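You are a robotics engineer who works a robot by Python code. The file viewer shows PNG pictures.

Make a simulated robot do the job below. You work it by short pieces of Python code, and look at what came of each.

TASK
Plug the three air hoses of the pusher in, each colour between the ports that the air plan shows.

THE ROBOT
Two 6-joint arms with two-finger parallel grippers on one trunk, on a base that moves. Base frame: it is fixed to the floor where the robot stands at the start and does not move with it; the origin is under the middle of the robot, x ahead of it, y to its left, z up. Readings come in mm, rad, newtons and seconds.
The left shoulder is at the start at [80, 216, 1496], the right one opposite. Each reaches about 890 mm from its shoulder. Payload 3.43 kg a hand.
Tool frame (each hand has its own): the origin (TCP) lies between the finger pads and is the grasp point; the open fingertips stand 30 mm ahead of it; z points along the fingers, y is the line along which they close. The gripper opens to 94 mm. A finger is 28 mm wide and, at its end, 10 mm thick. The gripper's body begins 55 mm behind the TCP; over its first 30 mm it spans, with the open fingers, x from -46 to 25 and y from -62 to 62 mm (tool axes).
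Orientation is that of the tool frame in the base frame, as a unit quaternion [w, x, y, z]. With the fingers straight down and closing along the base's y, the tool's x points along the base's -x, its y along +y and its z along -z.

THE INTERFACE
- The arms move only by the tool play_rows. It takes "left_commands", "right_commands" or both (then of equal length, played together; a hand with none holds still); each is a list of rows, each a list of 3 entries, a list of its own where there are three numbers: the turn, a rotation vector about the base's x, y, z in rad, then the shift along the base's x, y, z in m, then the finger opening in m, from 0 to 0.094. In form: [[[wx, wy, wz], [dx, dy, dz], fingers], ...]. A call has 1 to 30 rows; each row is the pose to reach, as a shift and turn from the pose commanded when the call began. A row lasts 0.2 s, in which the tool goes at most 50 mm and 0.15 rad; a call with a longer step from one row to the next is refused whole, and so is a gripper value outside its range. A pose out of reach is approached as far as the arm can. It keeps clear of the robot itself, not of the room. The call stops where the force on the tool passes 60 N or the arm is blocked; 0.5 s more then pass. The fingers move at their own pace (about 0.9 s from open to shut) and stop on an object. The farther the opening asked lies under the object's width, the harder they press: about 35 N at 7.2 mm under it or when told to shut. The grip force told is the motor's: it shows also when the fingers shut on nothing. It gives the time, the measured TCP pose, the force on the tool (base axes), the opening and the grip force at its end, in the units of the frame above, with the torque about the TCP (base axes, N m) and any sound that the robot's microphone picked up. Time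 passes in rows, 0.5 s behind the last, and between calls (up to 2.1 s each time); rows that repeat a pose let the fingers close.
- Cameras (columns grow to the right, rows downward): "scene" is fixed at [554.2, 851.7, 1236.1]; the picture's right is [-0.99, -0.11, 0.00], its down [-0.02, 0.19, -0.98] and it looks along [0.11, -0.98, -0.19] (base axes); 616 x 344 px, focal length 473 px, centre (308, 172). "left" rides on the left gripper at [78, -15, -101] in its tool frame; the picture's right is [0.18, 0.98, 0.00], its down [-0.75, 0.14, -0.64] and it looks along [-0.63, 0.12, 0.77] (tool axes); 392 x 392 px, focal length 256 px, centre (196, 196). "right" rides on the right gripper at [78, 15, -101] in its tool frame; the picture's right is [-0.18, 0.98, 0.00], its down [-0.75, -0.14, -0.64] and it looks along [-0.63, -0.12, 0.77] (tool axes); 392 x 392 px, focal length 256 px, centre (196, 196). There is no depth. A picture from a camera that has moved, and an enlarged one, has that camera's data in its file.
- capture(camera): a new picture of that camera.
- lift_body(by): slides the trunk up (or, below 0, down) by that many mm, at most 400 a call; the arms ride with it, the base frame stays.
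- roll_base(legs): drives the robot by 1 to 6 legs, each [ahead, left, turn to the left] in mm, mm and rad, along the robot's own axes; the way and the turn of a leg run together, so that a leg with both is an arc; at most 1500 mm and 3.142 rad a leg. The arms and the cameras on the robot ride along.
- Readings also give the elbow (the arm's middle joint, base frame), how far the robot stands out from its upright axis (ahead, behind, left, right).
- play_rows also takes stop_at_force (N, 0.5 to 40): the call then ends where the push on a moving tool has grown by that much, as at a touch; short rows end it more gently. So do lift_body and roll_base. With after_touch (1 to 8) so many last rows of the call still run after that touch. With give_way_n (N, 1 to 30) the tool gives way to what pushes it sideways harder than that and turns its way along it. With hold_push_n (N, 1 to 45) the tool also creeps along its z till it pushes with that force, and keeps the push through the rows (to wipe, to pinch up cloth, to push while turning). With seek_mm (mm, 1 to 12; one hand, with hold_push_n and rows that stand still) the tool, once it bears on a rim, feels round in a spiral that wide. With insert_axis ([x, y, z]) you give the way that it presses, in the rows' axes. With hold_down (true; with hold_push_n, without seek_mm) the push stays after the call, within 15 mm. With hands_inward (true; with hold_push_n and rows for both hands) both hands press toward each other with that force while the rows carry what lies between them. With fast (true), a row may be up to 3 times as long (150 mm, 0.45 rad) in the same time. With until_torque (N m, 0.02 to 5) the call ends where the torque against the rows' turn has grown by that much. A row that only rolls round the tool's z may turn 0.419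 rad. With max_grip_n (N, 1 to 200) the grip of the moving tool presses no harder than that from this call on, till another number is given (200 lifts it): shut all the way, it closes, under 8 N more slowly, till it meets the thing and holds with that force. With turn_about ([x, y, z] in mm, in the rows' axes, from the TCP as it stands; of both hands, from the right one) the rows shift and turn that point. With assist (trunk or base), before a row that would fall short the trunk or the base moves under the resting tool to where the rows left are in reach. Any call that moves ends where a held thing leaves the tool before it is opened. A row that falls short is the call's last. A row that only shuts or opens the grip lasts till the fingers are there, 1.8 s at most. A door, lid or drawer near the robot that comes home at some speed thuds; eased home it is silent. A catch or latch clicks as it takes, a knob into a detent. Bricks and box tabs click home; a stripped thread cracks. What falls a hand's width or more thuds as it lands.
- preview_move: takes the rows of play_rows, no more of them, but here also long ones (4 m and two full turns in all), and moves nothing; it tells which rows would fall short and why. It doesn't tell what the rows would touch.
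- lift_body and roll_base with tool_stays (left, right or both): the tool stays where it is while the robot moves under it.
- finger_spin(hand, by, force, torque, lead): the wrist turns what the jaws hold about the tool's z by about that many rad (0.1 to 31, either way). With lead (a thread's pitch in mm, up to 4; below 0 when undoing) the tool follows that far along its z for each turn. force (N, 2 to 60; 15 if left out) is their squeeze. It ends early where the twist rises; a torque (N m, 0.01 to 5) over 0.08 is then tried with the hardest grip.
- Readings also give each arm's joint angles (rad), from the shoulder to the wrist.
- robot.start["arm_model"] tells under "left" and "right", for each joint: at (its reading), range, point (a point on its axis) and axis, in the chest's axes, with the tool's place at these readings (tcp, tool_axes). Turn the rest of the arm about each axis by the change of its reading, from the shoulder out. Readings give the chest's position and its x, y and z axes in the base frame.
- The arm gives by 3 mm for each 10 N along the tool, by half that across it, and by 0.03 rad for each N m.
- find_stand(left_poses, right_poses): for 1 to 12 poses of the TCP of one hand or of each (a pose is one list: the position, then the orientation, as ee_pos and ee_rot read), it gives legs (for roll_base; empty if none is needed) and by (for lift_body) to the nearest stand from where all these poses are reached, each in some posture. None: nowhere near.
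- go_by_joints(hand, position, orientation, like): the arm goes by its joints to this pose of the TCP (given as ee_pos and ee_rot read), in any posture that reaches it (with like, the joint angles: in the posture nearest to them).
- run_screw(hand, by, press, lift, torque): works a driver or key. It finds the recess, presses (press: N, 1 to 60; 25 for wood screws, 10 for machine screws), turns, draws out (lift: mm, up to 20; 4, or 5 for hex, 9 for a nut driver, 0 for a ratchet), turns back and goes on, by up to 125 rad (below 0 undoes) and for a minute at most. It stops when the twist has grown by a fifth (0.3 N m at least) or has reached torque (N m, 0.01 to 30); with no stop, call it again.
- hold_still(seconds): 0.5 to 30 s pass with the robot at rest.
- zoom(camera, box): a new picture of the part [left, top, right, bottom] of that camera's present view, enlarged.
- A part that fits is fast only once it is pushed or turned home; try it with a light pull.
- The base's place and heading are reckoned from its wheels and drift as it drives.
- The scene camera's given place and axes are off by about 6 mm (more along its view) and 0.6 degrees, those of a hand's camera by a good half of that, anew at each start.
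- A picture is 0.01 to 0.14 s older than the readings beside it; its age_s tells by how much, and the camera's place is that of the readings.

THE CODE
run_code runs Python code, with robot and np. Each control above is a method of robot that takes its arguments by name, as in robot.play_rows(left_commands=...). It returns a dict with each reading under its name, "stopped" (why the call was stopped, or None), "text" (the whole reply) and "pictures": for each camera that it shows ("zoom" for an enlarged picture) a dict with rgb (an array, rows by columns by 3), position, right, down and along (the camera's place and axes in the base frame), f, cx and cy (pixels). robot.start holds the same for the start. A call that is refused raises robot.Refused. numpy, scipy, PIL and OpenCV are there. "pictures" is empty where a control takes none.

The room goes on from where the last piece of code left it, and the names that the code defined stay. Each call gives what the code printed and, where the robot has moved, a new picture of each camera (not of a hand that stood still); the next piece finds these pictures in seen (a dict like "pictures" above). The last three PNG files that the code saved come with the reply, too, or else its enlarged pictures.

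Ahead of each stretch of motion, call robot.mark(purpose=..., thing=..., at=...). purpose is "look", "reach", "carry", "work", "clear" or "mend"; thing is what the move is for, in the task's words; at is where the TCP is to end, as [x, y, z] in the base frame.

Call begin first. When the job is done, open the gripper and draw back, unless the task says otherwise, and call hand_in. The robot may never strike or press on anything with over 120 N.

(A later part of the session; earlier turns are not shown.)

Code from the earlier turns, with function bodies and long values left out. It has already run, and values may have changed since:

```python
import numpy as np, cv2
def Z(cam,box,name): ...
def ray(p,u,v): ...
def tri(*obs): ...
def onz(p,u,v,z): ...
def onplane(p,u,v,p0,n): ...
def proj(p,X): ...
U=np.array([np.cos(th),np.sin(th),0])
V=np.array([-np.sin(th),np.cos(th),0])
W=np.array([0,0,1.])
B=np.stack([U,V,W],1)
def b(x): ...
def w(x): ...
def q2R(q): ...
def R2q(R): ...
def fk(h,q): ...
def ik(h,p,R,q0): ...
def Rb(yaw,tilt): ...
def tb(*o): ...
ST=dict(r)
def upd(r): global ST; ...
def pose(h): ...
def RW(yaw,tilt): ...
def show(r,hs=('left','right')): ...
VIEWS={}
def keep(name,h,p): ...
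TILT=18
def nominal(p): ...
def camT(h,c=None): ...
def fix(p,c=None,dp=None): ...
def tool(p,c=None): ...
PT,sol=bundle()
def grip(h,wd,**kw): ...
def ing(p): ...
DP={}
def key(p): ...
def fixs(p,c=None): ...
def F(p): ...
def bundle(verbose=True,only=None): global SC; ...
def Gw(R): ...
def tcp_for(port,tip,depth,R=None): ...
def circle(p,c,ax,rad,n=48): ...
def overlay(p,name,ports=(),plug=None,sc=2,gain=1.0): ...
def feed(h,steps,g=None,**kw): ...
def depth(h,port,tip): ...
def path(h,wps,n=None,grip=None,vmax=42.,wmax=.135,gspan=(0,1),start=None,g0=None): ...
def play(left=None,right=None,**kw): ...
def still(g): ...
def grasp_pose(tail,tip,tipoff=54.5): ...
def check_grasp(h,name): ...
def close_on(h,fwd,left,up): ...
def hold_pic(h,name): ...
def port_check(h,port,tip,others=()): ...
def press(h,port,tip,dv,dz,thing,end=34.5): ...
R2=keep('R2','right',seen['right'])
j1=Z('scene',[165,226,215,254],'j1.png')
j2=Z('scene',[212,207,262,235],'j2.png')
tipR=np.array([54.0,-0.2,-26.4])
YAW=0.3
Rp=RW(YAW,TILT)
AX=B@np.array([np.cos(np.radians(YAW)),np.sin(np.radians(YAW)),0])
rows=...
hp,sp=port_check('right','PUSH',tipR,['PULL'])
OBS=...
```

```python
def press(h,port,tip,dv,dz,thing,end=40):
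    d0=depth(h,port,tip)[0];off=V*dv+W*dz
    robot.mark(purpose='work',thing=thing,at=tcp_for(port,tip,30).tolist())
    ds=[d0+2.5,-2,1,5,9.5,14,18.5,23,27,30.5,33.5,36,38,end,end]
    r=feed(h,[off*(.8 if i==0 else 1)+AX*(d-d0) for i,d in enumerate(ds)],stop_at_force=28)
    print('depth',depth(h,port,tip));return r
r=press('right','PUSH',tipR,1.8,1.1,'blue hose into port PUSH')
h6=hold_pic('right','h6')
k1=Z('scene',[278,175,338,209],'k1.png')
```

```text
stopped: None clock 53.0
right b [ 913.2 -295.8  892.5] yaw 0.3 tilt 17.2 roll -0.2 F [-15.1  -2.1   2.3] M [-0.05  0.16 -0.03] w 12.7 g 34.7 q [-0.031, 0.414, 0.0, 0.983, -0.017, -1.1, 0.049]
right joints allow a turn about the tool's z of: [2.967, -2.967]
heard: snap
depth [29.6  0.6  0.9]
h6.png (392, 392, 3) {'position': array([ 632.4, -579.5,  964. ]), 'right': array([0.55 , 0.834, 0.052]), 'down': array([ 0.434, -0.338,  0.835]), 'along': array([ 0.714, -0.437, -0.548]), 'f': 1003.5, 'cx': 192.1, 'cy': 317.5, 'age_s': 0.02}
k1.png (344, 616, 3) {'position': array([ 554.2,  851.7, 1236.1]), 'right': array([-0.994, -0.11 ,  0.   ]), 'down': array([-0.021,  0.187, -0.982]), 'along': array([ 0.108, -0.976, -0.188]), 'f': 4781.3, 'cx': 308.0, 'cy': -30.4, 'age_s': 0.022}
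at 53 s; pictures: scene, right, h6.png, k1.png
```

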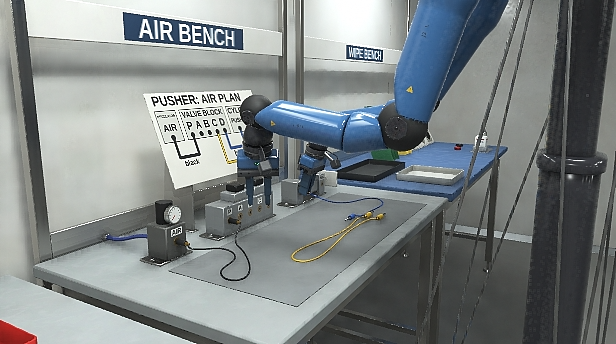

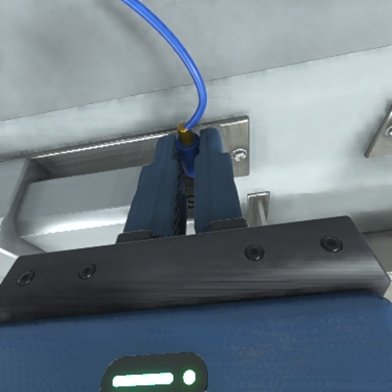

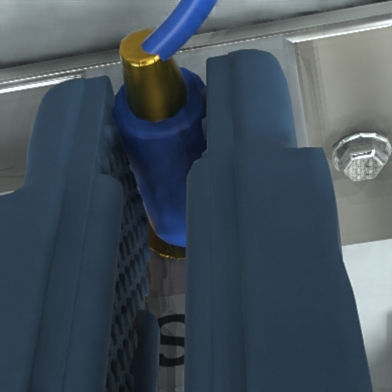

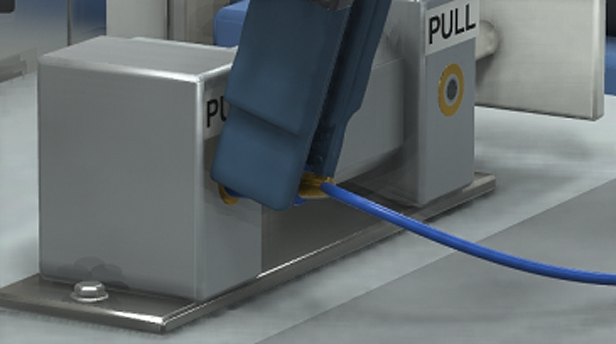

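```python
def tug(h,port,tip,d=13.5):
    r=feed(h,[AX*x for x in (-4.5,-9,-12,-d,-d,-d)]);print('depth',depth(h,port,tip));return r
r=tug('right','PUSH',tipR,14)
h6=hold_pic('right','h6')
k2=Z('scene',[335,200,395,234],'k2.png');k2['hand']='scene'
k3=Z('scene',[310,180,410,236],'k3.png')
```

```text
stopped: None clock 54.5
right b [ 911.4 -295.5  890.8] yaw 0.3 tilt 18.3 roll -0.0 F [ 9.9  0.5 -6.3] M [-0.    0.01 -0.03] w 12.7 g 35.2 q [-0.03, 0.375, 0.0, 1.044, -0.014, -1.098, 0.045]
right joints allow a turn about the tool's z of: [2.967, -2.967]
depth [28.4  1.   0.3]
h6.png (392, 392, 3) {'position': array([ 628.3, -577.7,  961.9]), 'right': array([0.546, 0.836, 0.057]), 'down': array([ 0.418, -0.331,  0.846]), 'along': array([ 0.726, -0.439, -0.53 ]), 'f': 1003.5, 'cx': 192.1, 'cy': 317.5, 'age_s': 0.034}
k2.png (344, 616, 3) {'position': array([ 554.2,  851.7, 1236.1]), 'right': array([-0.994, -0.11 ,  0.   ]), 'down': array([-0.021,  0.187, -0.982]), 'along': array([ 0.108, -0.976, -0.188]), 'f': 4781.3, 'cx': -268.7, 'cy': -283.3, 'age_s': 0.036}
k3.png (344, 616, 3) {'position': array([ 554.2,  851.7, 1236.1]), 'right': array([-0.994, -0.11 ,  0.   ]), 'down': array([-0.021,  0.187, -0.982]), 'along': array([ 0.108, -0.976, -0.188]), 'f': 2902.9, 'cx': -11.4, 'cy': -49.1, 'age_s': 0.036}
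at 54 s; pictures: scene, left, h6.png, k2.png, k3.png
```

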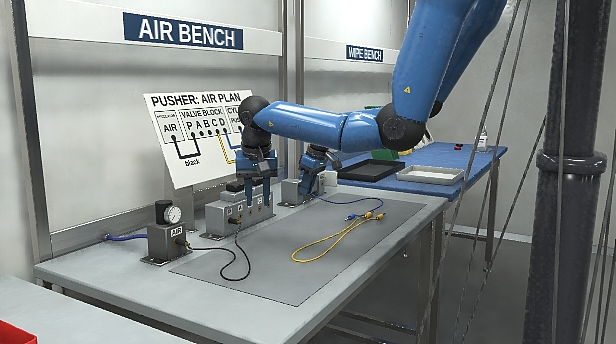

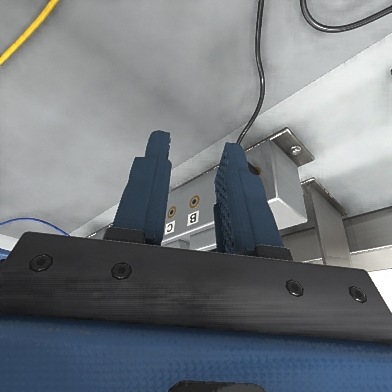

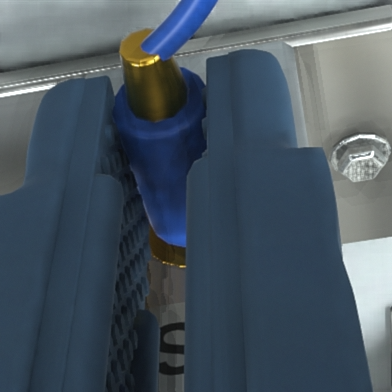

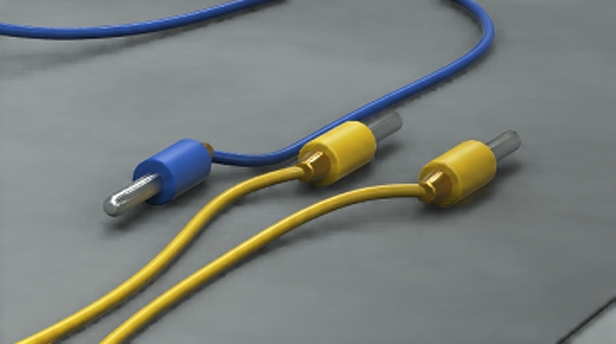

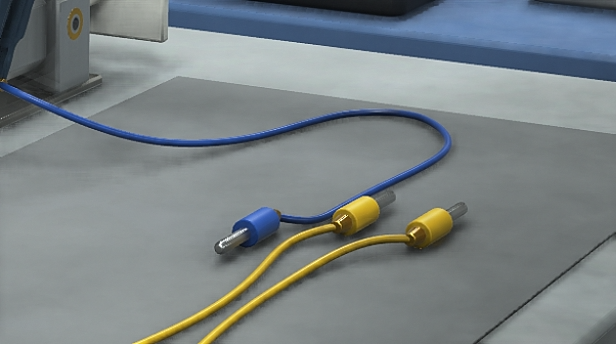

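```python
def release(h,ease=3.5,wd=0.030):
    s=(AX*ease/1000).tolist()
    return play(**{h:[[[0,0,0],s,0.0],[[0,0,0],s,wd]]})
robot.mark(purpose='clear',thing='blue hose at port PUSH',at=w([884,-296,932]).tolist())
r=release('right')
h7=hold_pic('right','h7')
for n,(u,v) in dict(tail=(210,154),tip=(107,209),yn_tail=(424,191),yn_tip=(517,138),yf_tail=(305,174),yf_tip=(399,120)).items(): print(n,b(onz(F(k2),u,v,829.5)).round(1))
print(b(PT['ln_tail']),b(PT['ln_tip']))
```

```text
stopped: None clock 55.3
right b [ 911.7 -295.2  892.5] yaw 0.3 tilt 18.2 roll 0.1 F [ 1.   0.7 -0.5] M [ 0.02 -0.04  0.01] w 29.9 g 0.0 q [-0.03, 0.379, 0.0, 1.038, -0.014, -1.098, 0.045]
right joints allow a turn about the tool's z of: [2.967, -2.967]
  meas-cmd [-0.3  0.4  1.1] [ 0.08 -0.27 -0.02]
h7.png (392, 392, 3) {'position': array([ 626.9, -577. ,  962.2]), 'right': array([0.547, 0.835, 0.058]), 'down': array([ 0.419, -0.333,  0.845]), 'along': array([ 0.725, -0.438, -0.532]), 'f': 1003.5, 'cx': 192.1, 'cy': 317.5, 'age_s': 0.016}
tail [ 719.6 -255.5  829.5]
tip [ 721.6 -189.6  829.5]
yn_tail [ 650.3 -253.1  829.5]
yn_tip [ 647.2 -318.9  829.5]
yf_tail [ 686.9 -251.1  829.5]
yf_tip [ 685.4 -318.8  829.5]
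[ 721.137 -257.517  829.847] [ 721.317 -189.691  829.659]
at 55 s; pictures: scene, right, h7.png
```

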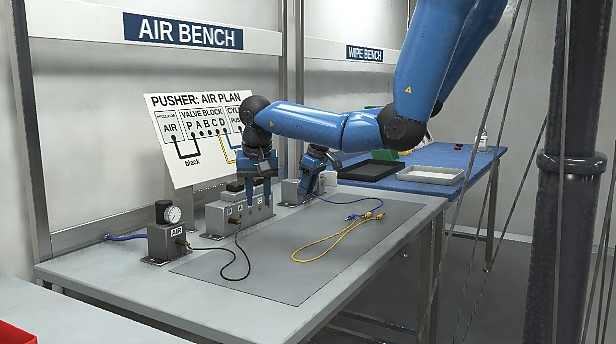

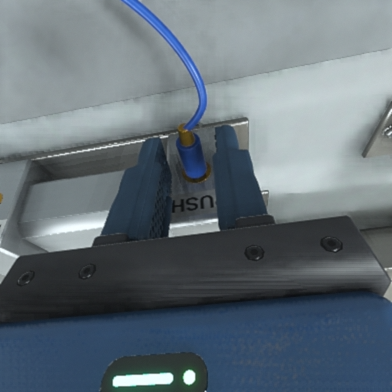

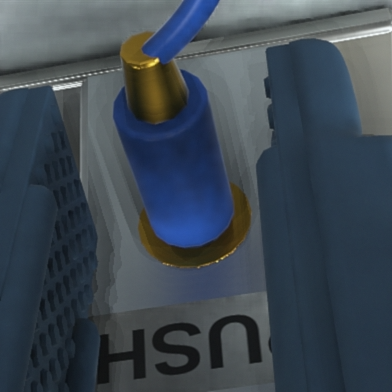

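```python
img=R2['rgb'].astype(int);m=(img[...,0]>170)&(img[...,1]>140)&(img[...,2]<110)
for v_ in range(80,215,10):
    xs=np.where(m[v_,262:300])[0]+262
    if len(xs):
        xs=xs[xs<xs[0]+8];print(v_,b(onz(F(R2),xs.mean()+.5,v_+.5,824.5)).round(1))
for u_,v_ in((215,156),(240,160),(270,160),(300,148),(345,120),(400,95),(460,68),(490,35)): print('blue',b(onz(F(k2),u_,v_,824.5)).round(0))
```

```text
blue [ 724. -270.  824.]
blue [ 716. -270.  824.]
blue [ 708. -275.  824.]
blue [ 706. -291.  824.]
blue [ 706. -326.  824.]
blue [ 703. -362.  824.]
blue [ 698. -402.  824.]
blue [ 705. -445.  824.]
at 55 s; pictures: none, as the robot has not moved
```

```python
for u_,v_ in((298,76),(282,88),(274,105),(274,125),(277,150),(278,180),(272,210)): print(b(onz(F(R2),u_,v_,824.5)).round(1))
for u_,v_ in((280,177),(250,186),(220,205),(185,237),(150,273),(100,305)): print('scene',b(onz(F(k2),u_,v_,824.5)).round(1))
```

```text
[ 686.8 -249.2  824.5]
[ 696.6 -242.4  824.5]
[ 701.2 -229.1  824.5]
[ 700.1 -209.   824.5]
[ 695.7 -177.6  824.5]
[ 691.4 -128.6  824.5]
[694.3 -61.5 824.5]
scene [ 698.7 -259.9  824.5]
scene [ 702.5 -246.8  824.5]
scene [ 702.1 -224.9  824.5]
scene [ 697.7 -191.5  824.5]
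scene [ 692.  -156.2  824.5]
scene [ 691.5 -123.6  824.5]
at 55 s; pictures: none, as the robot has not moved
```

```python
pg,Rg,yaw=grasp_pose([721.0,-257.2],[721.5,-189.7]);pg[2]=855.2;pg=pg+U*0.8;print(b(pg),yaw)
robot.mark(purpose='reach',thing='blue hose, second plug',at=pg.tolist())
rows=path('right',[(w([884,-295,930]),RW(3,TILT)),(w([795,-285,930]),RW(48,TILT)),(pg-Rg[:,2]*24,Rg)],vmax=[25,42,35],grip=.023,gspan=(.3,.8))
print(len(rows))
r=play(right=rows)
g3=keep('g3','right',Z('right',[140,80,260,200],'g3.png'))
g=ing(g3);dz=829.7-pose('right')[0][2];print(dz,[proj(g,[x,0,dz]).round(0) for x in(-13+7.4,54+7.4)])
j3=Z('scene',[285,180,335,208],'j3.png')
```

```text
[ 721.894 -244.549  855.2  ] 89.57559458063852
18
stopped: None clock 59.5
right b [ 722.  -250.6  876.3] yaw 89.4 tilt 17.9 roll -0.1 F [-0.3 -0.3  0. ] M [ 0.01  0.02 -0.02] w 23.5 g 0.1 q [0.003, 0.0, 0.0, 1.497, 0.311, -1.492, -1.574]
right joints allow a turn about the tool's z of: [4.538, -1.396]
  meas-cmd [ 0.2  1.4 -1.7] [-0.09 -0.11 -0.16]
g3.png (392, 392, 3) {'position': array([ 508.5, -607.5,  949. ]), 'right': array([-0.828,  0.558,  0.054]), 'down': array([0.338, 0.421, 0.842]), 'along': array([ 0.447,  0.715, -0.537]), 'f': 836.2, 'cx': 182.9, 'cy': 378.9, 'age_s': 0.041}
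-46.59999999999991 [array([149., 106.]), array([206., 321.])]
j3.png (344, 616, 3) {'position': array([ 554.2,  851.7, 1236.1]), 'right': array([-0.994, -0.11 ,  0.   ]), 'down': array([-0.021,  0.187, -0.982]), 'along': array([ 0.108, -0.976, -0.188]), 'f': 5805.8, 'cx': 283.4, 'cy': -98.3, 'age_s': 0.043}
at 60 s; pictures: scene, right, g3.png, j3.png
```

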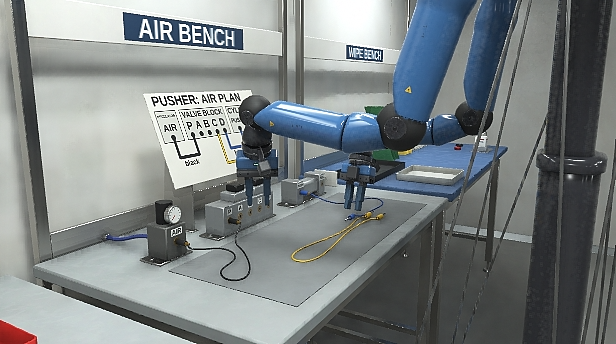

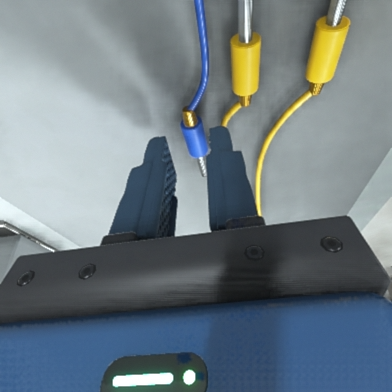

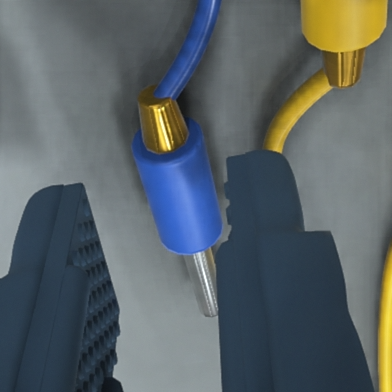

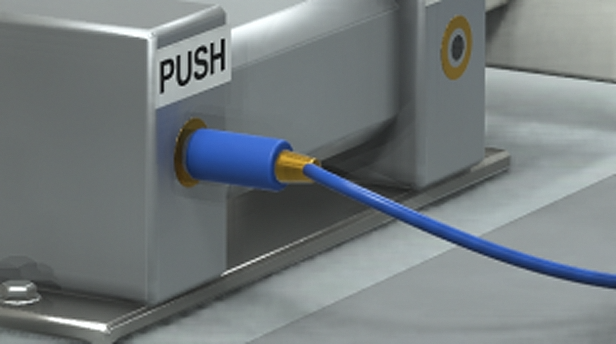

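```python
t1=onz(g,155,96,dz);t2=onz(g,209,315,dz);print(t1,t2)
s=Gw(pose('right')[1])@np.array([(t1[0]+t2[0])/2-20.8,0,dz+25.9]);print(b(s))
r=feed('right',[s*x for x in (.25,.6,.88,1)])
g4=check_grasp('right','g4')
g=ing(g4);print([proj(g,[x,0,-26.3]).round(0) for x in(-13,54)])
```

```text
[ -7.593   1.562 -46.6  ] [ 59.115   1.047 -46.6  ]
[  0.089   4.928 -20.708]
stopped: None clock 60.7
right b [ 720.2 -246.   857.3] yaw 89.4 tilt 17.9 roll -0.1 F [ 0.3 -0.4  1. ] M [ 0.03  0.01 -0.01] w 23.5 g 0.1 q [-0.009, 0.01, 0.0, 1.421, 0.314, -1.426, -1.581]
right joints allow a turn about the tool's z of: [4.538, -1.396]
  meas-cmd [-1.8  0.3  0.8] [-0.04 -0.05 -0.08]
g4.png (392, 392, 3) {'position': array([ 509. , -602.6,  929. ]), 'right': array([-0.828,  0.558,  0.056]), 'down': array([0.34 , 0.42 , 0.841]), 'along': array([ 0.446,  0.715, -0.538]), 'f': 836.2, 'cx': 209.1, 'cy': 313.6, 'age_s': 0.022}
[array([169.,  91.]), array([234., 310.])]
at 61 s; pictures: scene, right, g4.png
```

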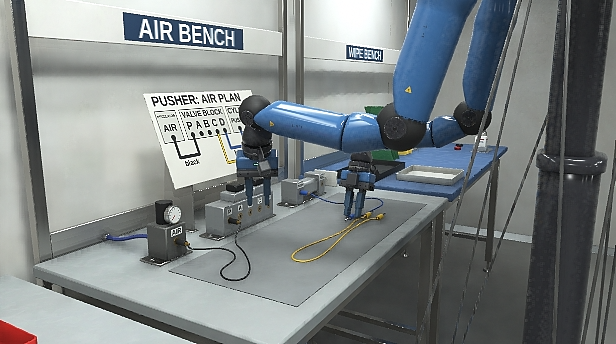

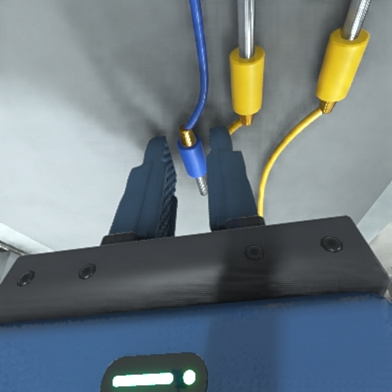

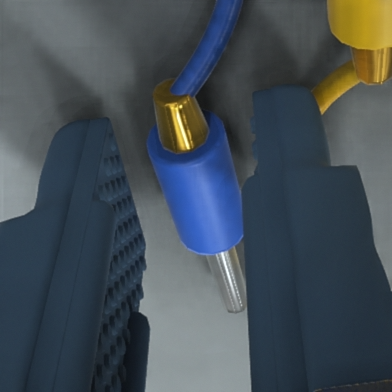

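```python
r=close_on('right',0.8,0.0,-1.5)
h8=hold_pic('right','h8')
print('width',ST['right_width'])
if 11<ST['right_width']<14:
    robot.mark(purpose='carry',thing='blue hose to port D',at=tcp_for('D',tipR,-8).tolist())
    rows=path('right',[(w([726,-243,890]),RW(82,TILT)),(w([785,-165,905]),RW(38,TILT)),(tcp_for('D',tipR,-28),Rp),(tcp_for('D',tipR,-8),Rp)],vmax=[30,42,42,16])
    print(len(rows))
    r=play(right=rows)
    print(depth('right','D',tipR))
    hp,sp=port_check('right','D',tipR,['C'])
```

```text
stopped: None clock 61.5
right b [ 721.2 -244.2  856.4] yaw 89.4 tilt 17.8 roll -0.0 F [-0.6 -0.7  0.6] M [ 0.02  0.02 -0.01] w 11.9 g 35.1 q [-0.012, 0.012, 0.0, 1.415, 0.314, -1.422, -1.58]
right joints allow a turn about the tool's z of: [4.538, -1.396]
  meas-cmd [0.1 1.2 1. ] [-0.12  0.04 -0.03]
h8.png (392, 392, 3) {'position': array([ 508.9, -600.8,  928. ]), 'right': array([-0.828,  0.558,  0.055]), 'down': array([0.339, 0.42 , 0.842]), 'along': array([ 0.446,  0.716, -0.537]), 'f': 1003.5, 'cx': 192.1, 'cy': 317.5, 'age_s': 0.037}
width 11.9
19
stopped: None clock 65.8
right b [ 875.  -112.1  889.6] yaw 0.7 tilt 18.4 roll 0.1 F [ 0.7  0.4 -0.7] M [ 0.    0.   -0.03] w 11.9 g 34.8 q [-0.419, 0.407, 0.0, 0.986, -0.145, -1.101, 0.469]
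right joints allow a turn about the tool's z of: [2.443, -3.491]
  meas-cmd [ 1.5 -1.  -1.1] [ 0.06 -0.41  0.44]
[-6.3 -0.6 -0.7]
tmp.png (392, 392, 3) {'position': array([ 665.6, -396.7,  960. ]), 'right': array([0.54 , 0.839, 0.061]), 'down': array([ 0.417, -0.33 ,  0.847]), 'along': array([ 0.731, -0.432, -0.528]), 'f': 836.2, 'cx': 143.7, 'cy': 215.6, 'age_s': 0.045}
tmp.png (344, 616, 3) {'position': array([ 554.2,  851.7, 1236.1]), 'right': array([-0.994, -0.11 ,  0.   ]), 'down': array([-0.021,  0.187, -0.982]), 'along': array([ 0.108, -0.976, -0.188]), 'f': 4781.3, 'cx': 631.8, 'cy': -161.9, 'age_s': 0.014}
at 66 s; pictures: scene, right, h8.png, o1.png, o2.png
```

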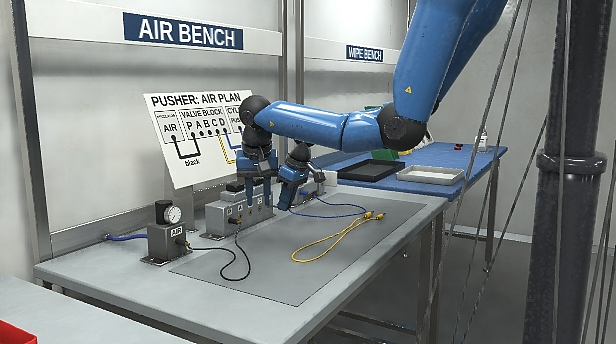

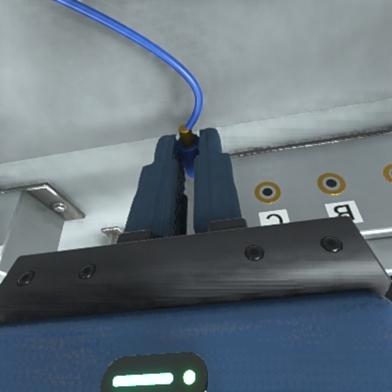

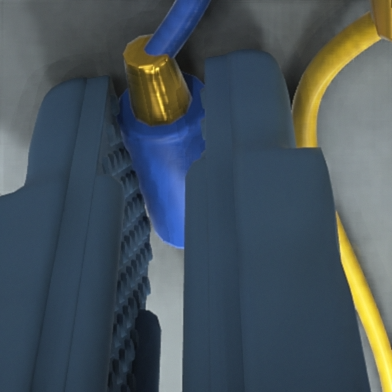

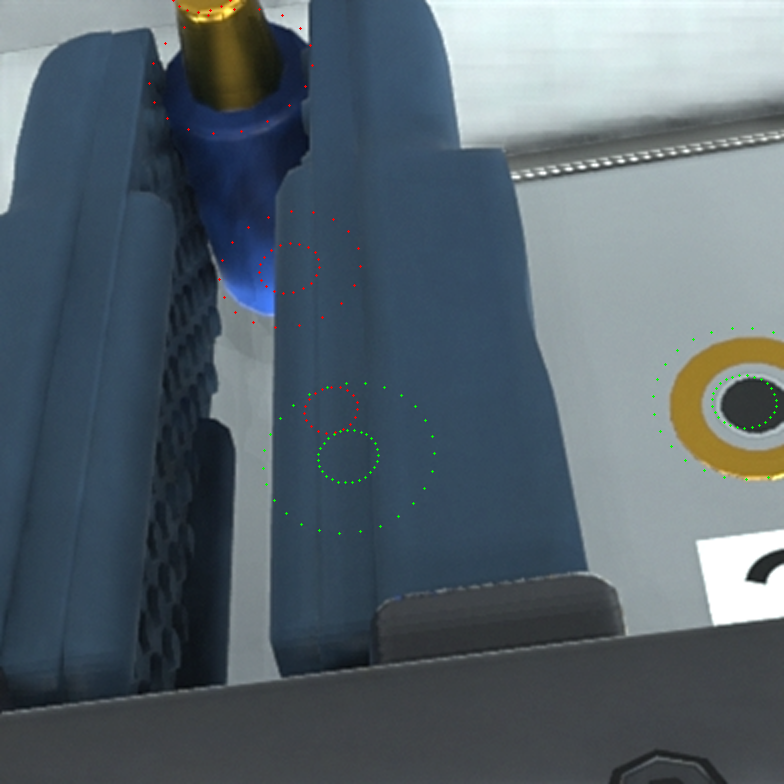

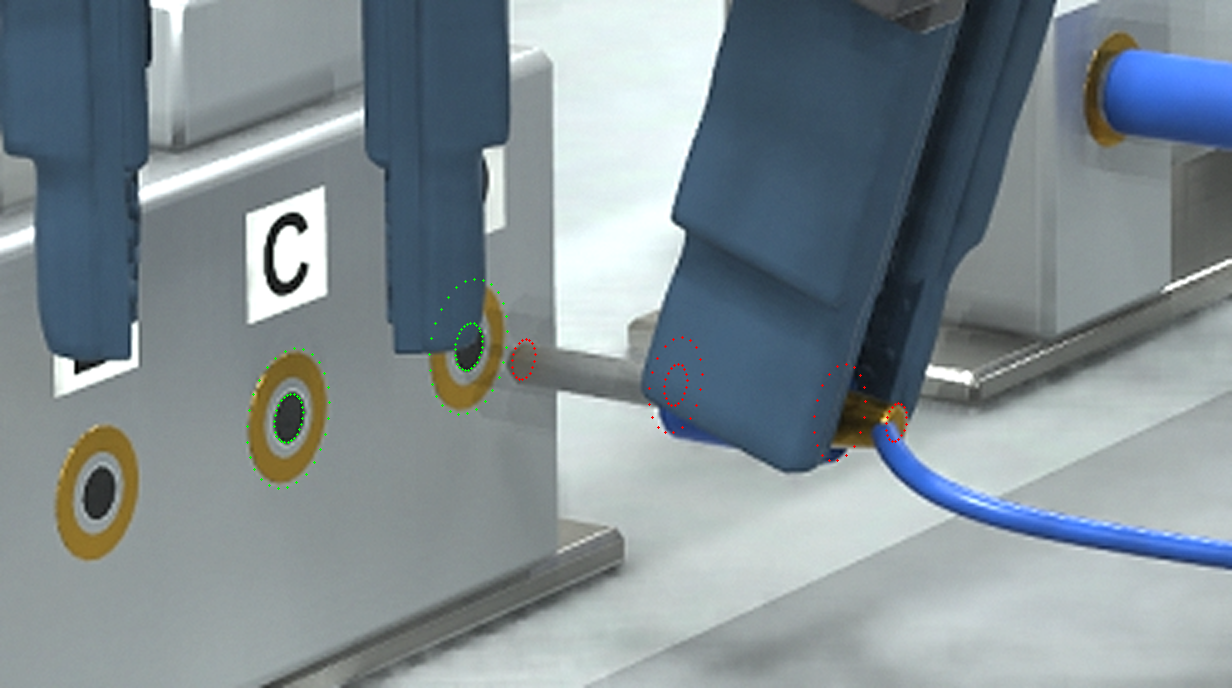

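```python
tipR2=np.array([54.5,-0.2,-27.0])
r=press('right','D',tipR2,1.5,1.3,'blue hose into port D')
h9=hold_pic('right','h9')
```

```text
stopped: None clock 69.1
right b [ 911.4 -110.7  892.5] yaw 0.6 tilt 16.9 roll -0.2 F [-19.1  -2.8   5.8] M [-0.05  0.4  -0.04] w 11.9 g 35.5 q [-0.389, 0.597, 0.0, 0.672, -0.138, -1.002, 0.456]
right joints allow a turn about the tool's z of: [2.443, -3.316]
heard: snap
depth [29.9  0.6  0.2]
h9.png (392, 392, 3) {'position': array([ 702.5, -409.7,  965.5]), 'right': array([0.544, 0.837, 0.05 ]), 'down': array([ 0.438, -0.334,  0.835]), 'along': array([ 0.716, -0.432, -0.549]), 'f': 1003.5, 'cx': 192.1, 'cy': 317.5, 'age_s': 0.022}
at 69 s; pictures: scene, right, h9.png
```

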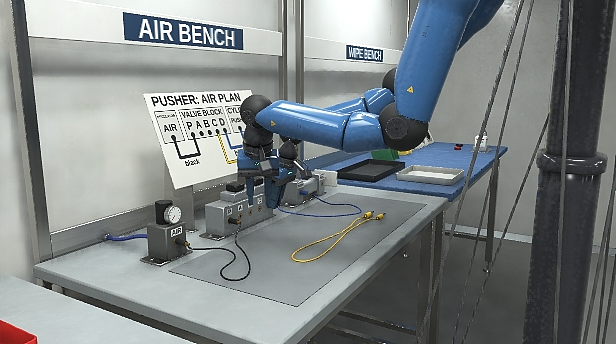

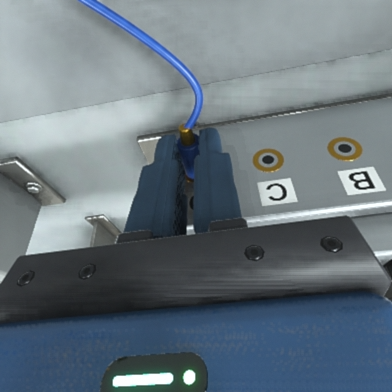

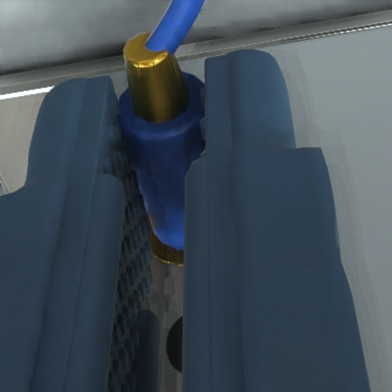

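```python
r=tug('right','D',tipR2,15)
h10=hold_pic('right','h10')
```

```text
stopped: None clock 70.7
right b [ 910.6 -110.9  891.7] yaw 0.5 tilt 18.8 roll -0.1 F [ 7.7 -0.8 -1.8] M [ 0.   -0.11 -0.02] w 11.9 g 35.2 q [-0.396, 0.538, 0.0, 0.778, -0.15, -1.018, 0.463]
right joints allow a turn about the tool's z of: [2.443, -3.316]
depth [30.   0.4  1.2]
h10.png (392, 392, 3) {'position': array([ 699.4, -407.9,  961.1]), 'right': array([0.542, 0.838, 0.058]), 'down': array([ 0.414, -0.326,  0.85 ]), 'along': array([ 0.731, -0.436, -0.524]), 'f': 1003.5, 'cx': 192.1, 'cy': 317.5, 'age_s': 0.036}
at 71 s; pictures: scene, left, h10.png
```

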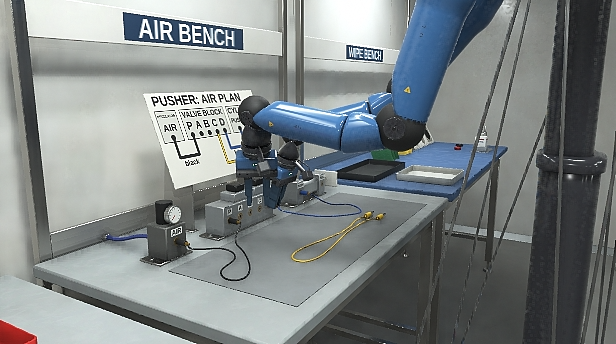

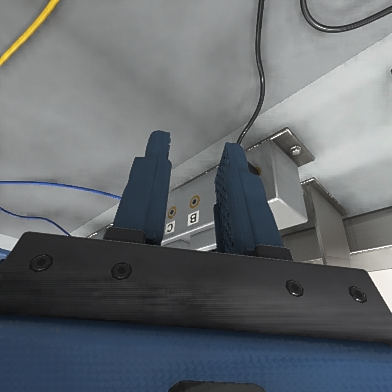

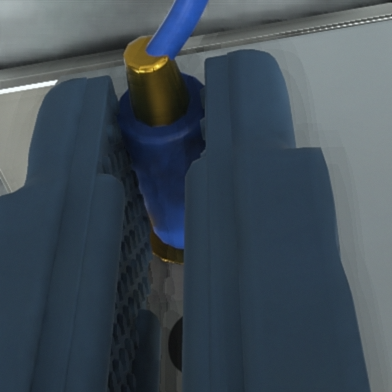

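```python
r=feed('right',[AX*x for x in (-1.5,-3,-3,-3,-3)]);print(depth('right','D',tipR2))
h11=hold_pic('right','h11')
```

```text
stopped: None clock 71.7
right b [ 906.7 -110.7  891.3] yaw 0.6 tilt 18.7 roll 0.0 F [10.1  0.6 -1.5] M [-0.01 -0.13  0.02] w 11.8 g 35.3 q [-0.398, 0.524, 0.0, 0.803, -0.15, -1.026, 0.464]
right joints allow a turn about the tool's z of: [2.443, -3.491]
[26.1  0.7  0.6]
h11.png (392, 392, 3) {'position': array([ 697.1, -405.7,  961.6]), 'right': array([0.542, 0.838, 0.059]), 'down': array([ 0.414, -0.328,  0.849]), 'along': array([ 0.731, -0.436, -0.524]), 'f': 1003.5, 'cx': 192.1, 'cy': 317.5, 'age_s': 0.017}
at 72 s; pictures: scene, h11.png
```

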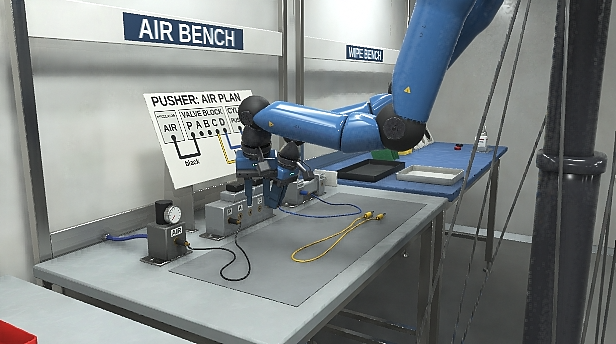

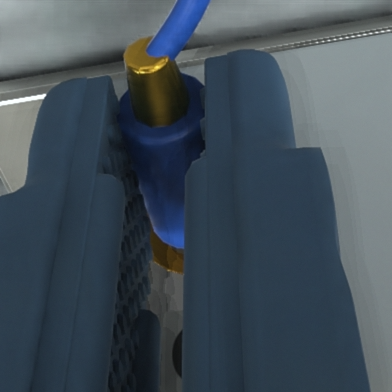

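```python
robot.mark(purpose='mend',thing='blue hose, press home again in port D',at=tcp_for('D',tipR2,30).tolist())
r=feed('right',[AX*x for x in (4,8,11.5,14,16,17.5,17.5)],stop_at_force=36);print(depth('right','D',tipR2))
h12=hold_pic('right','h12')
```

```text
stopped: None clock 73.3
right b [ 910.4 -110.6  892.7] yaw 0.6 tilt 17.5 roll -0.2 F [-17.4  -1.1   6.4] M [-0.04  0.25 -0.09] w 12.0 g 35.0 q [-0.389, 0.588, 0.0, 0.684, -0.141, -0.998, 0.457]
right joints allow a turn about the tool's z of: [2.443, -3.316]
[29.2  0.7  1. ]
h12.png (392, 392, 3) {'position': array([ 702.6, -408.3,  964.7]), 'right': array([0.544, 0.837, 0.051]), 'down': array([ 0.432, -0.332,  0.839]), 'along': array([ 0.719, -0.434, -0.542]), 'f': 1003.5, 'cx': 192.1, 'cy': 317.5, 'age_s': 0.047}
at 73 s; pictures: scene, right, left, h12.png
```

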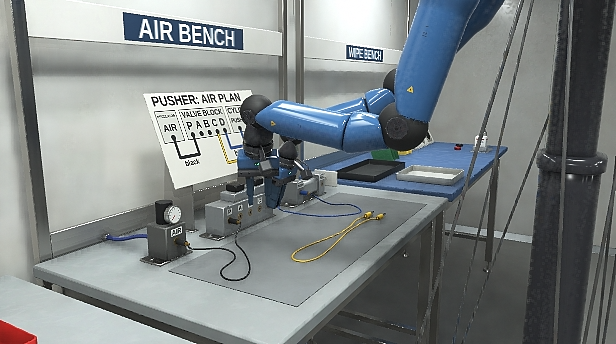

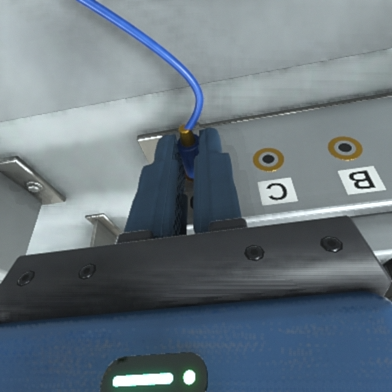

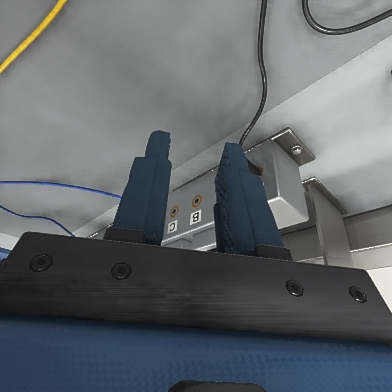

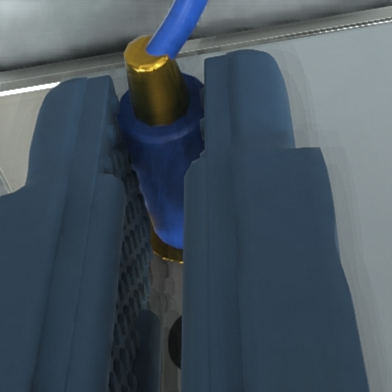

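```python
r=feed('right',[AX*x for x in (-5,-11,-17,-23,-30,-37,-42,-44)]);print(depth('right','D',tipR2))
h13=hold_pic('right','h13')
```

```text
stopped: None clock 75.4
right b [ 875.4 -111.   889.9] yaw 0.5 tilt 18.1 roll -0.1 F [1.  0.5 0.1] M [0.01 0.01 0.03] w 12.0 g 35.3 q [-0.422, 0.417, 0.0, 0.974, -0.147, -1.105, 0.475]
right joints allow a turn about the tool's z of: [2.443, -3.491]
heard: pop
  meas-cmd [-0.2 -0.8 -1.6] [-0.12  0.11 -0.03]
[-5.6  0.3 -1.3]
h13.png (392, 392, 3) {'position': array([ 668.4, -394.3,  960.7]), 'right': array([0.543, 0.838, 0.058]), 'down': array([ 0.42 , -0.331,  0.845]), 'along': array([ 0.727, -0.435, -0.532]), 'f': 1003.5, 'cx': 192.1, 'cy': 317.5, 'age_s': 0.027}
at 75 s; pictures: scene, right, left, h13.png
```

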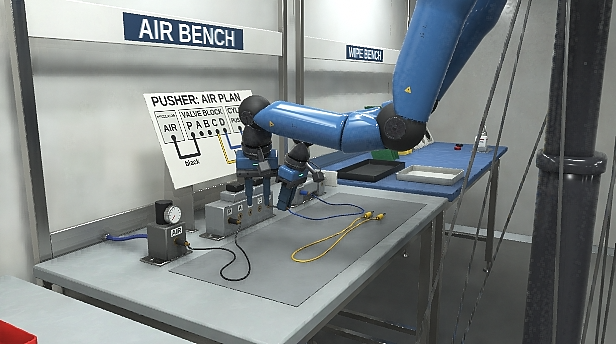

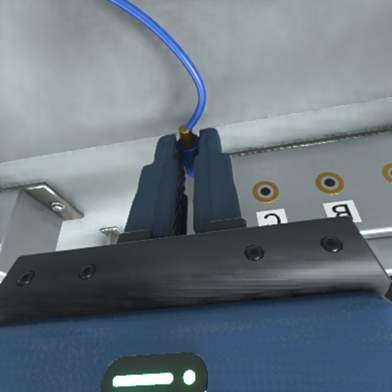

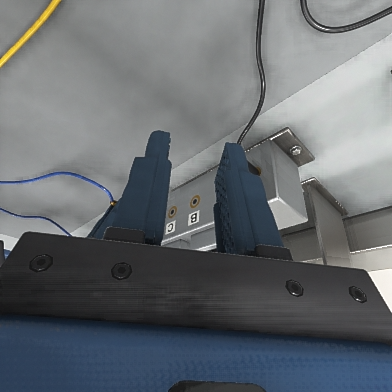

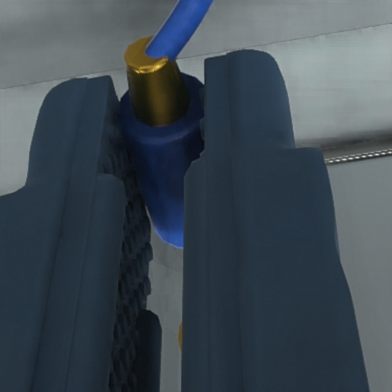

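```python
r=press('right','D',tipR2,0.0,1.3,'blue hose into port D',end=39)
h14=hold_pic('right','h14')
```

```text
stopped: None clock 78.5
right b [ 910.4 -110.3  892.5] yaw 0.5 tilt 17.3 roll -0.3 F [-19.4  -0.2   4.3] M [ 0.02  0.28 -0.02] w 12.6 g 35.3 q [-0.389, 0.592, 0.0, 0.679, -0.138, -1.002, 0.454]
right joints allow a turn about the tool's z of: [2.443, -3.316]
heard: snap
depth [29.1  0.9  0.5]
h14.png (392, 392, 3) {'position': array([ 701.2, -408.6,  964.6]), 'right': array([0.543, 0.838, 0.053]), 'down': array([ 0.433, -0.334,  0.837]), 'along': array([ 0.719, -0.432, -0.544]), 'f': 1003.5, 'cx': 192.1, 'cy': 317.5, 'age_s': 0.037}
at 79 s; pictures: scene, right, left, h14.png
```

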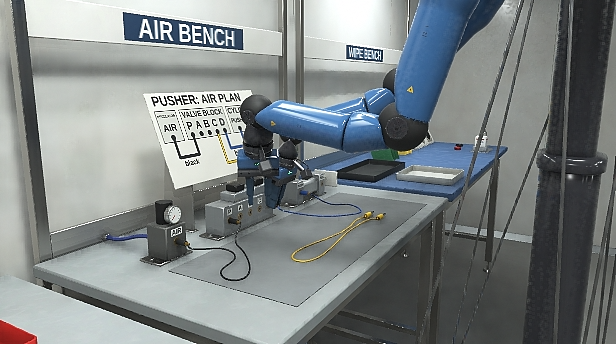

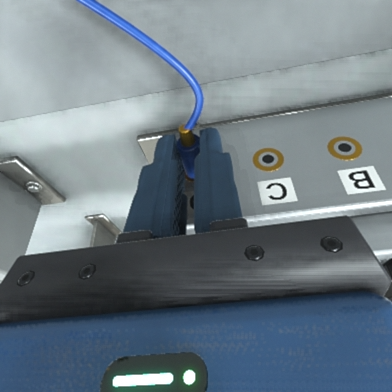

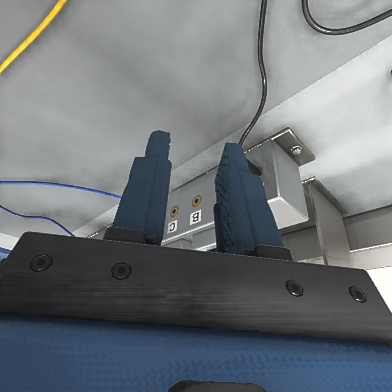

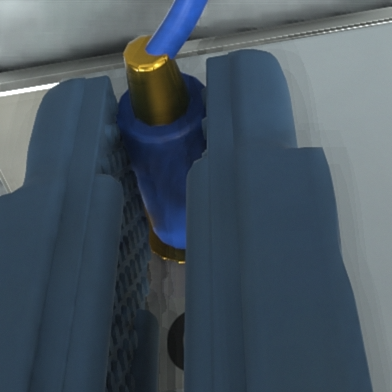

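```python
def tug(h,port,tip,target=4.0):
    f=-b(ST[h+'_force'])[0];d=(f+target)/1.8
    r=feed(h,[AX*(-d*x) for x in (.35,.7,.92,1,1,1)]);print('depth',depth(h,port,tip));return r
r=tug('right','D',tipR2)
h15=hold_pic('right','h15')
```

```text
stopped: None clock 79.8
right b [ 911.4 -111.1  891.1] yaw 0.6 tilt 18.3 roll 0.0 F [ 6.4  2.1 -2.9] M [0.06 0.02 0.07] w 12.6 g 35.0 q [-0.393, 0.545, 0.0, 0.766, -0.143, -1.018, 0.456]
right joints allow a turn about the tool's z of: [2.443, -3.316]
depth [30.5  0.4  0.1]
h15.png (392, 392, 3) {'position': array([ 699.9, -408.1,  962.9]), 'right': array([0.54 , 0.839, 0.06 ]), 'down': array([ 0.418, -0.329,  0.847]), 'along': array([ 0.731, -0.432, -0.528]), 'f': 1003.5, 'cx': 192.1, 'cy': 317.5, 'age_s': 0.035}
at 80 s; pictures: scene, left, h15.png
```

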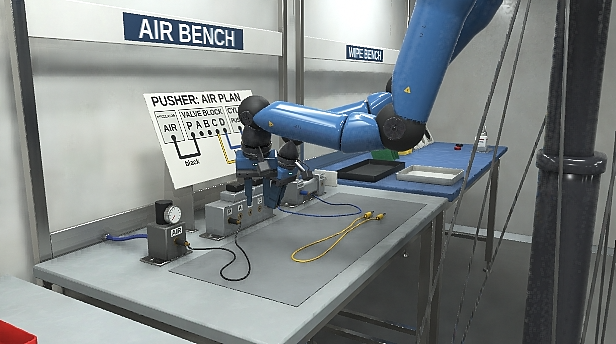

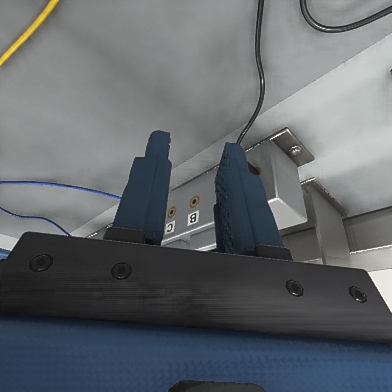

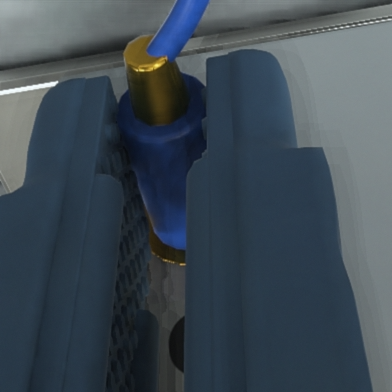

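```python
robot.mark(purpose='clear',thing='blue hose at port D',at=w([890,-115,925]).tolist())
r=release('right',3.0)
h16=hold_pic('right','h16')
pp=w([910.5,-295.6,890.6])
robot.mark(purpose='mend',thing='blue hose, press home again in port PUSH',at=pp.tolist())
rows=path('right',[(w([893,-114,922]),Rp),(w([884,-205,930]),Rp),(w([895,-295.4,922]),Rp),(pp,Rp)],vmax=[22,42,42,16])
print(len(rows))
r=play(right=rows)
h17=hold_pic('right','h17')
k4=Z('scene',[255,185,405,270],'k4.png');k4['hand']='scene'
```

```text
stopped: None clock 80.8
right b [ 911.5 -111.5  894.6] yaw 0.8 tilt 18.3 roll 0.1 F [ 0.6 -0.1  0.3] M [ 0.04  0.01 -0.02] w 29.8 g 0.0 q [-0.393, 0.552, 0.0, 0.757, -0.141, -1.018, 0.454]
right joints allow a turn about the tool's z of: [2.443, -3.316]
  meas-cmd [ 1.5 -1.1  2.6] [ 0.17 -0.13  0.25]
h16.png (392, 392, 3) {'position': array([ 700.3, -408.9,  965. ]), 'right': array([0.541, 0.839, 0.059]), 'down': array([ 0.42 , -0.33 ,  0.846]), 'along': array([ 0.729, -0.433, -0.531]), 'f': 1003.5, 'cx': 192.1, 'cy': 317.5, 'age_s': 0.016}
11
stopped: None clock 83.4
right b [ 908.5 -296.7  890.2] yaw 0.1 tilt 17.8 roll -0.3 F [-0.1 -1.   0.6] M [-0.03  0.02  0.01] w 29.8 g 0.0 q [-0.028, 0.377, 0.0, 1.04, -0.017, -1.105, 0.047]
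right joints allow a turn about the tool's z of: [2.967, -2.967]
  meas-cmd [-2.  -1.1 -0.4] [-0.33  0.2  -0.19]
h17.png (392, 392, 3) {'position': array([ 625. , -576.3,  963.6]), 'right': array([0.549, 0.834, 0.053]), 'down': array([ 0.423, -0.333,  0.843]), 'along': array([ 0.721, -0.44 , -0.536]), 'f': 1003.5, 'cx': 192.1, 'cy': 317.5, 'age_s': 0.045}
k4.png (344, 616, 3) {'position': array([ 554.2,  851.7, 1236.1]), 'right': array([-0.994, -0.11 ,  0.   ]), 'down': array([-0.021,  0.187, -0.982]), 'along': array([ 0.108, -0.976, -0.188]), 'f': 1912.5, 'cx': 219.0, 'cy': -52.6, 'age_s': 0.013}
at 83 s; pictures: scene, right, h16.png, h17.png, k4.png
```

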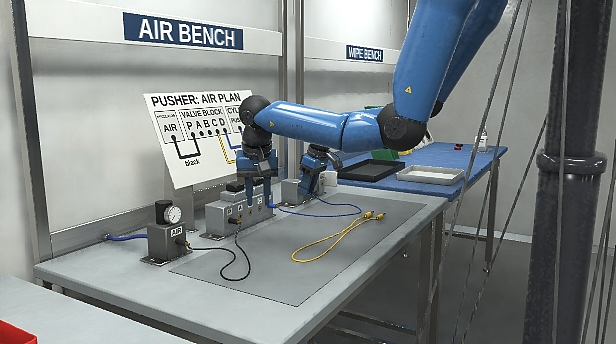

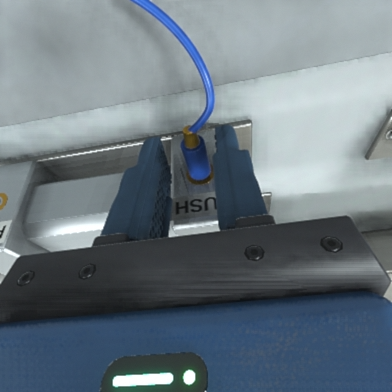

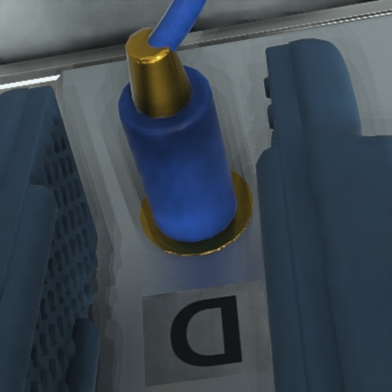

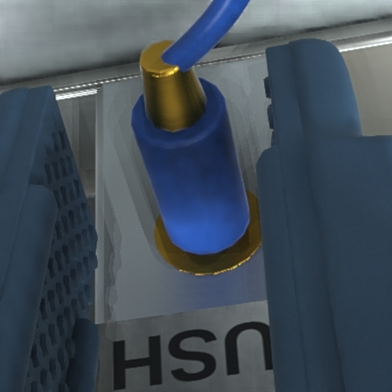

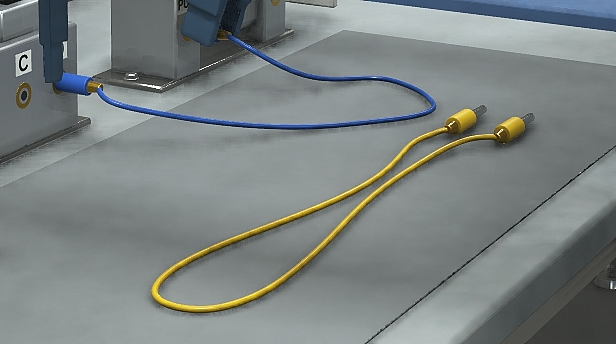

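```python
r=close_on('right',0.0,2.0,0.3)
r=feed('right',[AX*x for x in (2.5,5,7.5,9.5,11,11)],stop_at_force=24);print(depth('right','PUSH',tipR))
h18=hold_pic('right','h18')
```

```text
stopped: None clock 84.1
right b [ 909.8 -295.6  891.3] yaw 0.1 tilt 17.8 roll -0.4 F [-0.1 -1.2  0.3] M [-0.02 -0.04 -0.05] w 12.6 g 34.7 q [-0.033, 0.38, 0.0, 1.033, -0.021, -1.103, 0.052]
right joints allow a turn about the tool's z of: [2.967, -2.967]
  meas-cmd [ 0.3 -1.4  0.6] [-0.28  0.08 -0.11]
stopped: None clock 85.5
right b [ 911.6 -295.4  891.8] yaw -0.1 tilt 17.3 roll -0.5 F [-15.   -4.8   5.6] M [-0.14  0.13 -0.21] w 12.6 g 34.9 q [-0.037, 0.408, 0.0, 0.988, -0.03, -1.1, 0.065]
right joints allow a turn about the tool's z of: [2.967, -2.967]
[28.1  0.5  0.3]
h18.png (392, 392, 3) {'position': array([ 630.7, -577.1,  964.5]), 'right': array([0.555, 0.83 , 0.046]), 'down': array([ 0.432, -0.335,  0.837]), 'along': array([ 0.711, -0.445, -0.545]), 'f': 1003.5, 'cx': 192.1, 'cy': 317.5, 'age_s': 0.024}
at 86 s; pictures: scene, right, h18.png
```

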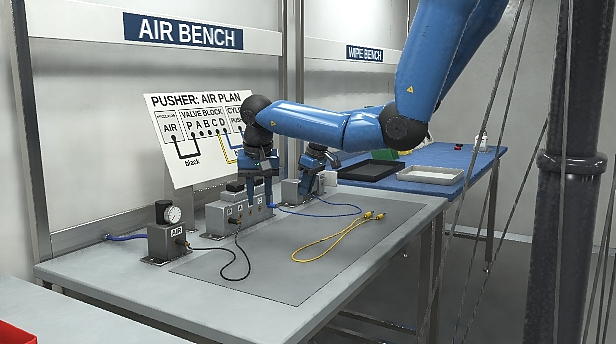

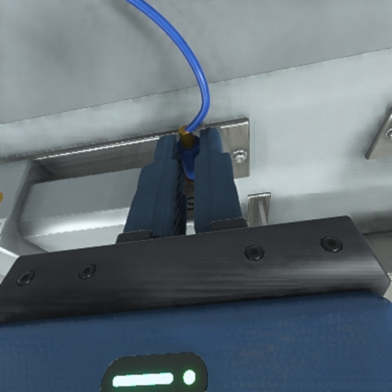

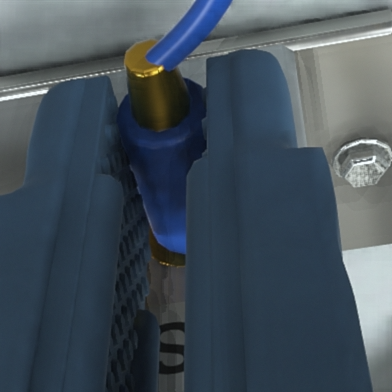

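```python
robot.mark(purpose='clear',thing='blue hose at port PUSH',at=w([884,-300,932]).tolist())
s=(AX*-7/1000).tolist()
r=play(right=[[[0,0,0],(AX*-4/1000).tolist(),0.0],[[0,0,0],s,0.0],[[0,0,0],s,0.030]])
h19=hold_pic('right','h19')
for nm,p,ring,tail in (('AIR',j1,(VIEWS['d6'],363,126),(294,223)),('P',j2,(VIEWS['z6'],131,218),(347,194))):
    c=onplane(F(ring[0]),ring[1],ring[2],PT[nm],U)
    print(nm,b(onplane(fixs(p),*tail,c,V)-c).round(1))
n1=Z('scene',[172,232,192,250],'n1.png');n2=Z('scene',[224,213,244,231],'n2.png')
```

```text
stopped: None clock 86.7
right b [ 913.6 -292.5  889.2] yaw 0.2 tilt 17.9 roll -0.3 F [-1.5 -1.2  0.8] M [-0.03  0.04  0.01] w 29.6 g 0.0 q [-0.038, 0.394, 0.0, 1.007, -0.023, -1.089, 0.059]
right joints allow a turn about the tool's z of: [2.967, -2.967]
h19.png (392, 392, 3) {'position': array([ 631.7, -574.5,  961. ]), 'right': array([0.549, 0.834, 0.051]), 'down': array([ 0.425, -0.331,  0.843]), 'along': array([ 0.72 , -0.441, -0.536]), 'f': 1003.5, 'cx': 192.1, 'cy': 317.5, 'age_s': 0.021}
AIR [-36.4   0.    0.3]
P [-34.7  -0.   -0.9]
n1.png (344, 616, 3) {'position': array([ 554.2,  851.7, 1236.1]), 'right': array([-0.994, -0.11 ,  0.   ]), 'down': array([-0.021,  0.187, -0.982]), 'along': array([ 0.108, -0.976, -0.188]), 'f': 7561.1, 'cx': 2324.0, 'cy': -932.0, 'age_s': 0.023}
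n2.png (344, 616, 3) {'position': array([ 554.2,  851.7, 1236.1]), 'right': array([-0.994, -0.11 ,  0.   ]), 'down': array([-0.021,  0.187, -0.982]), 'along': array([ 0.108, -0.976, -0.188]), 'f': 7561.1, 'cx': 1492.0, 'cy': -628.0, 'age_s': 0.023}
at 87 s; pictures: scene, right, h19.png, n1.png, n2.png
```

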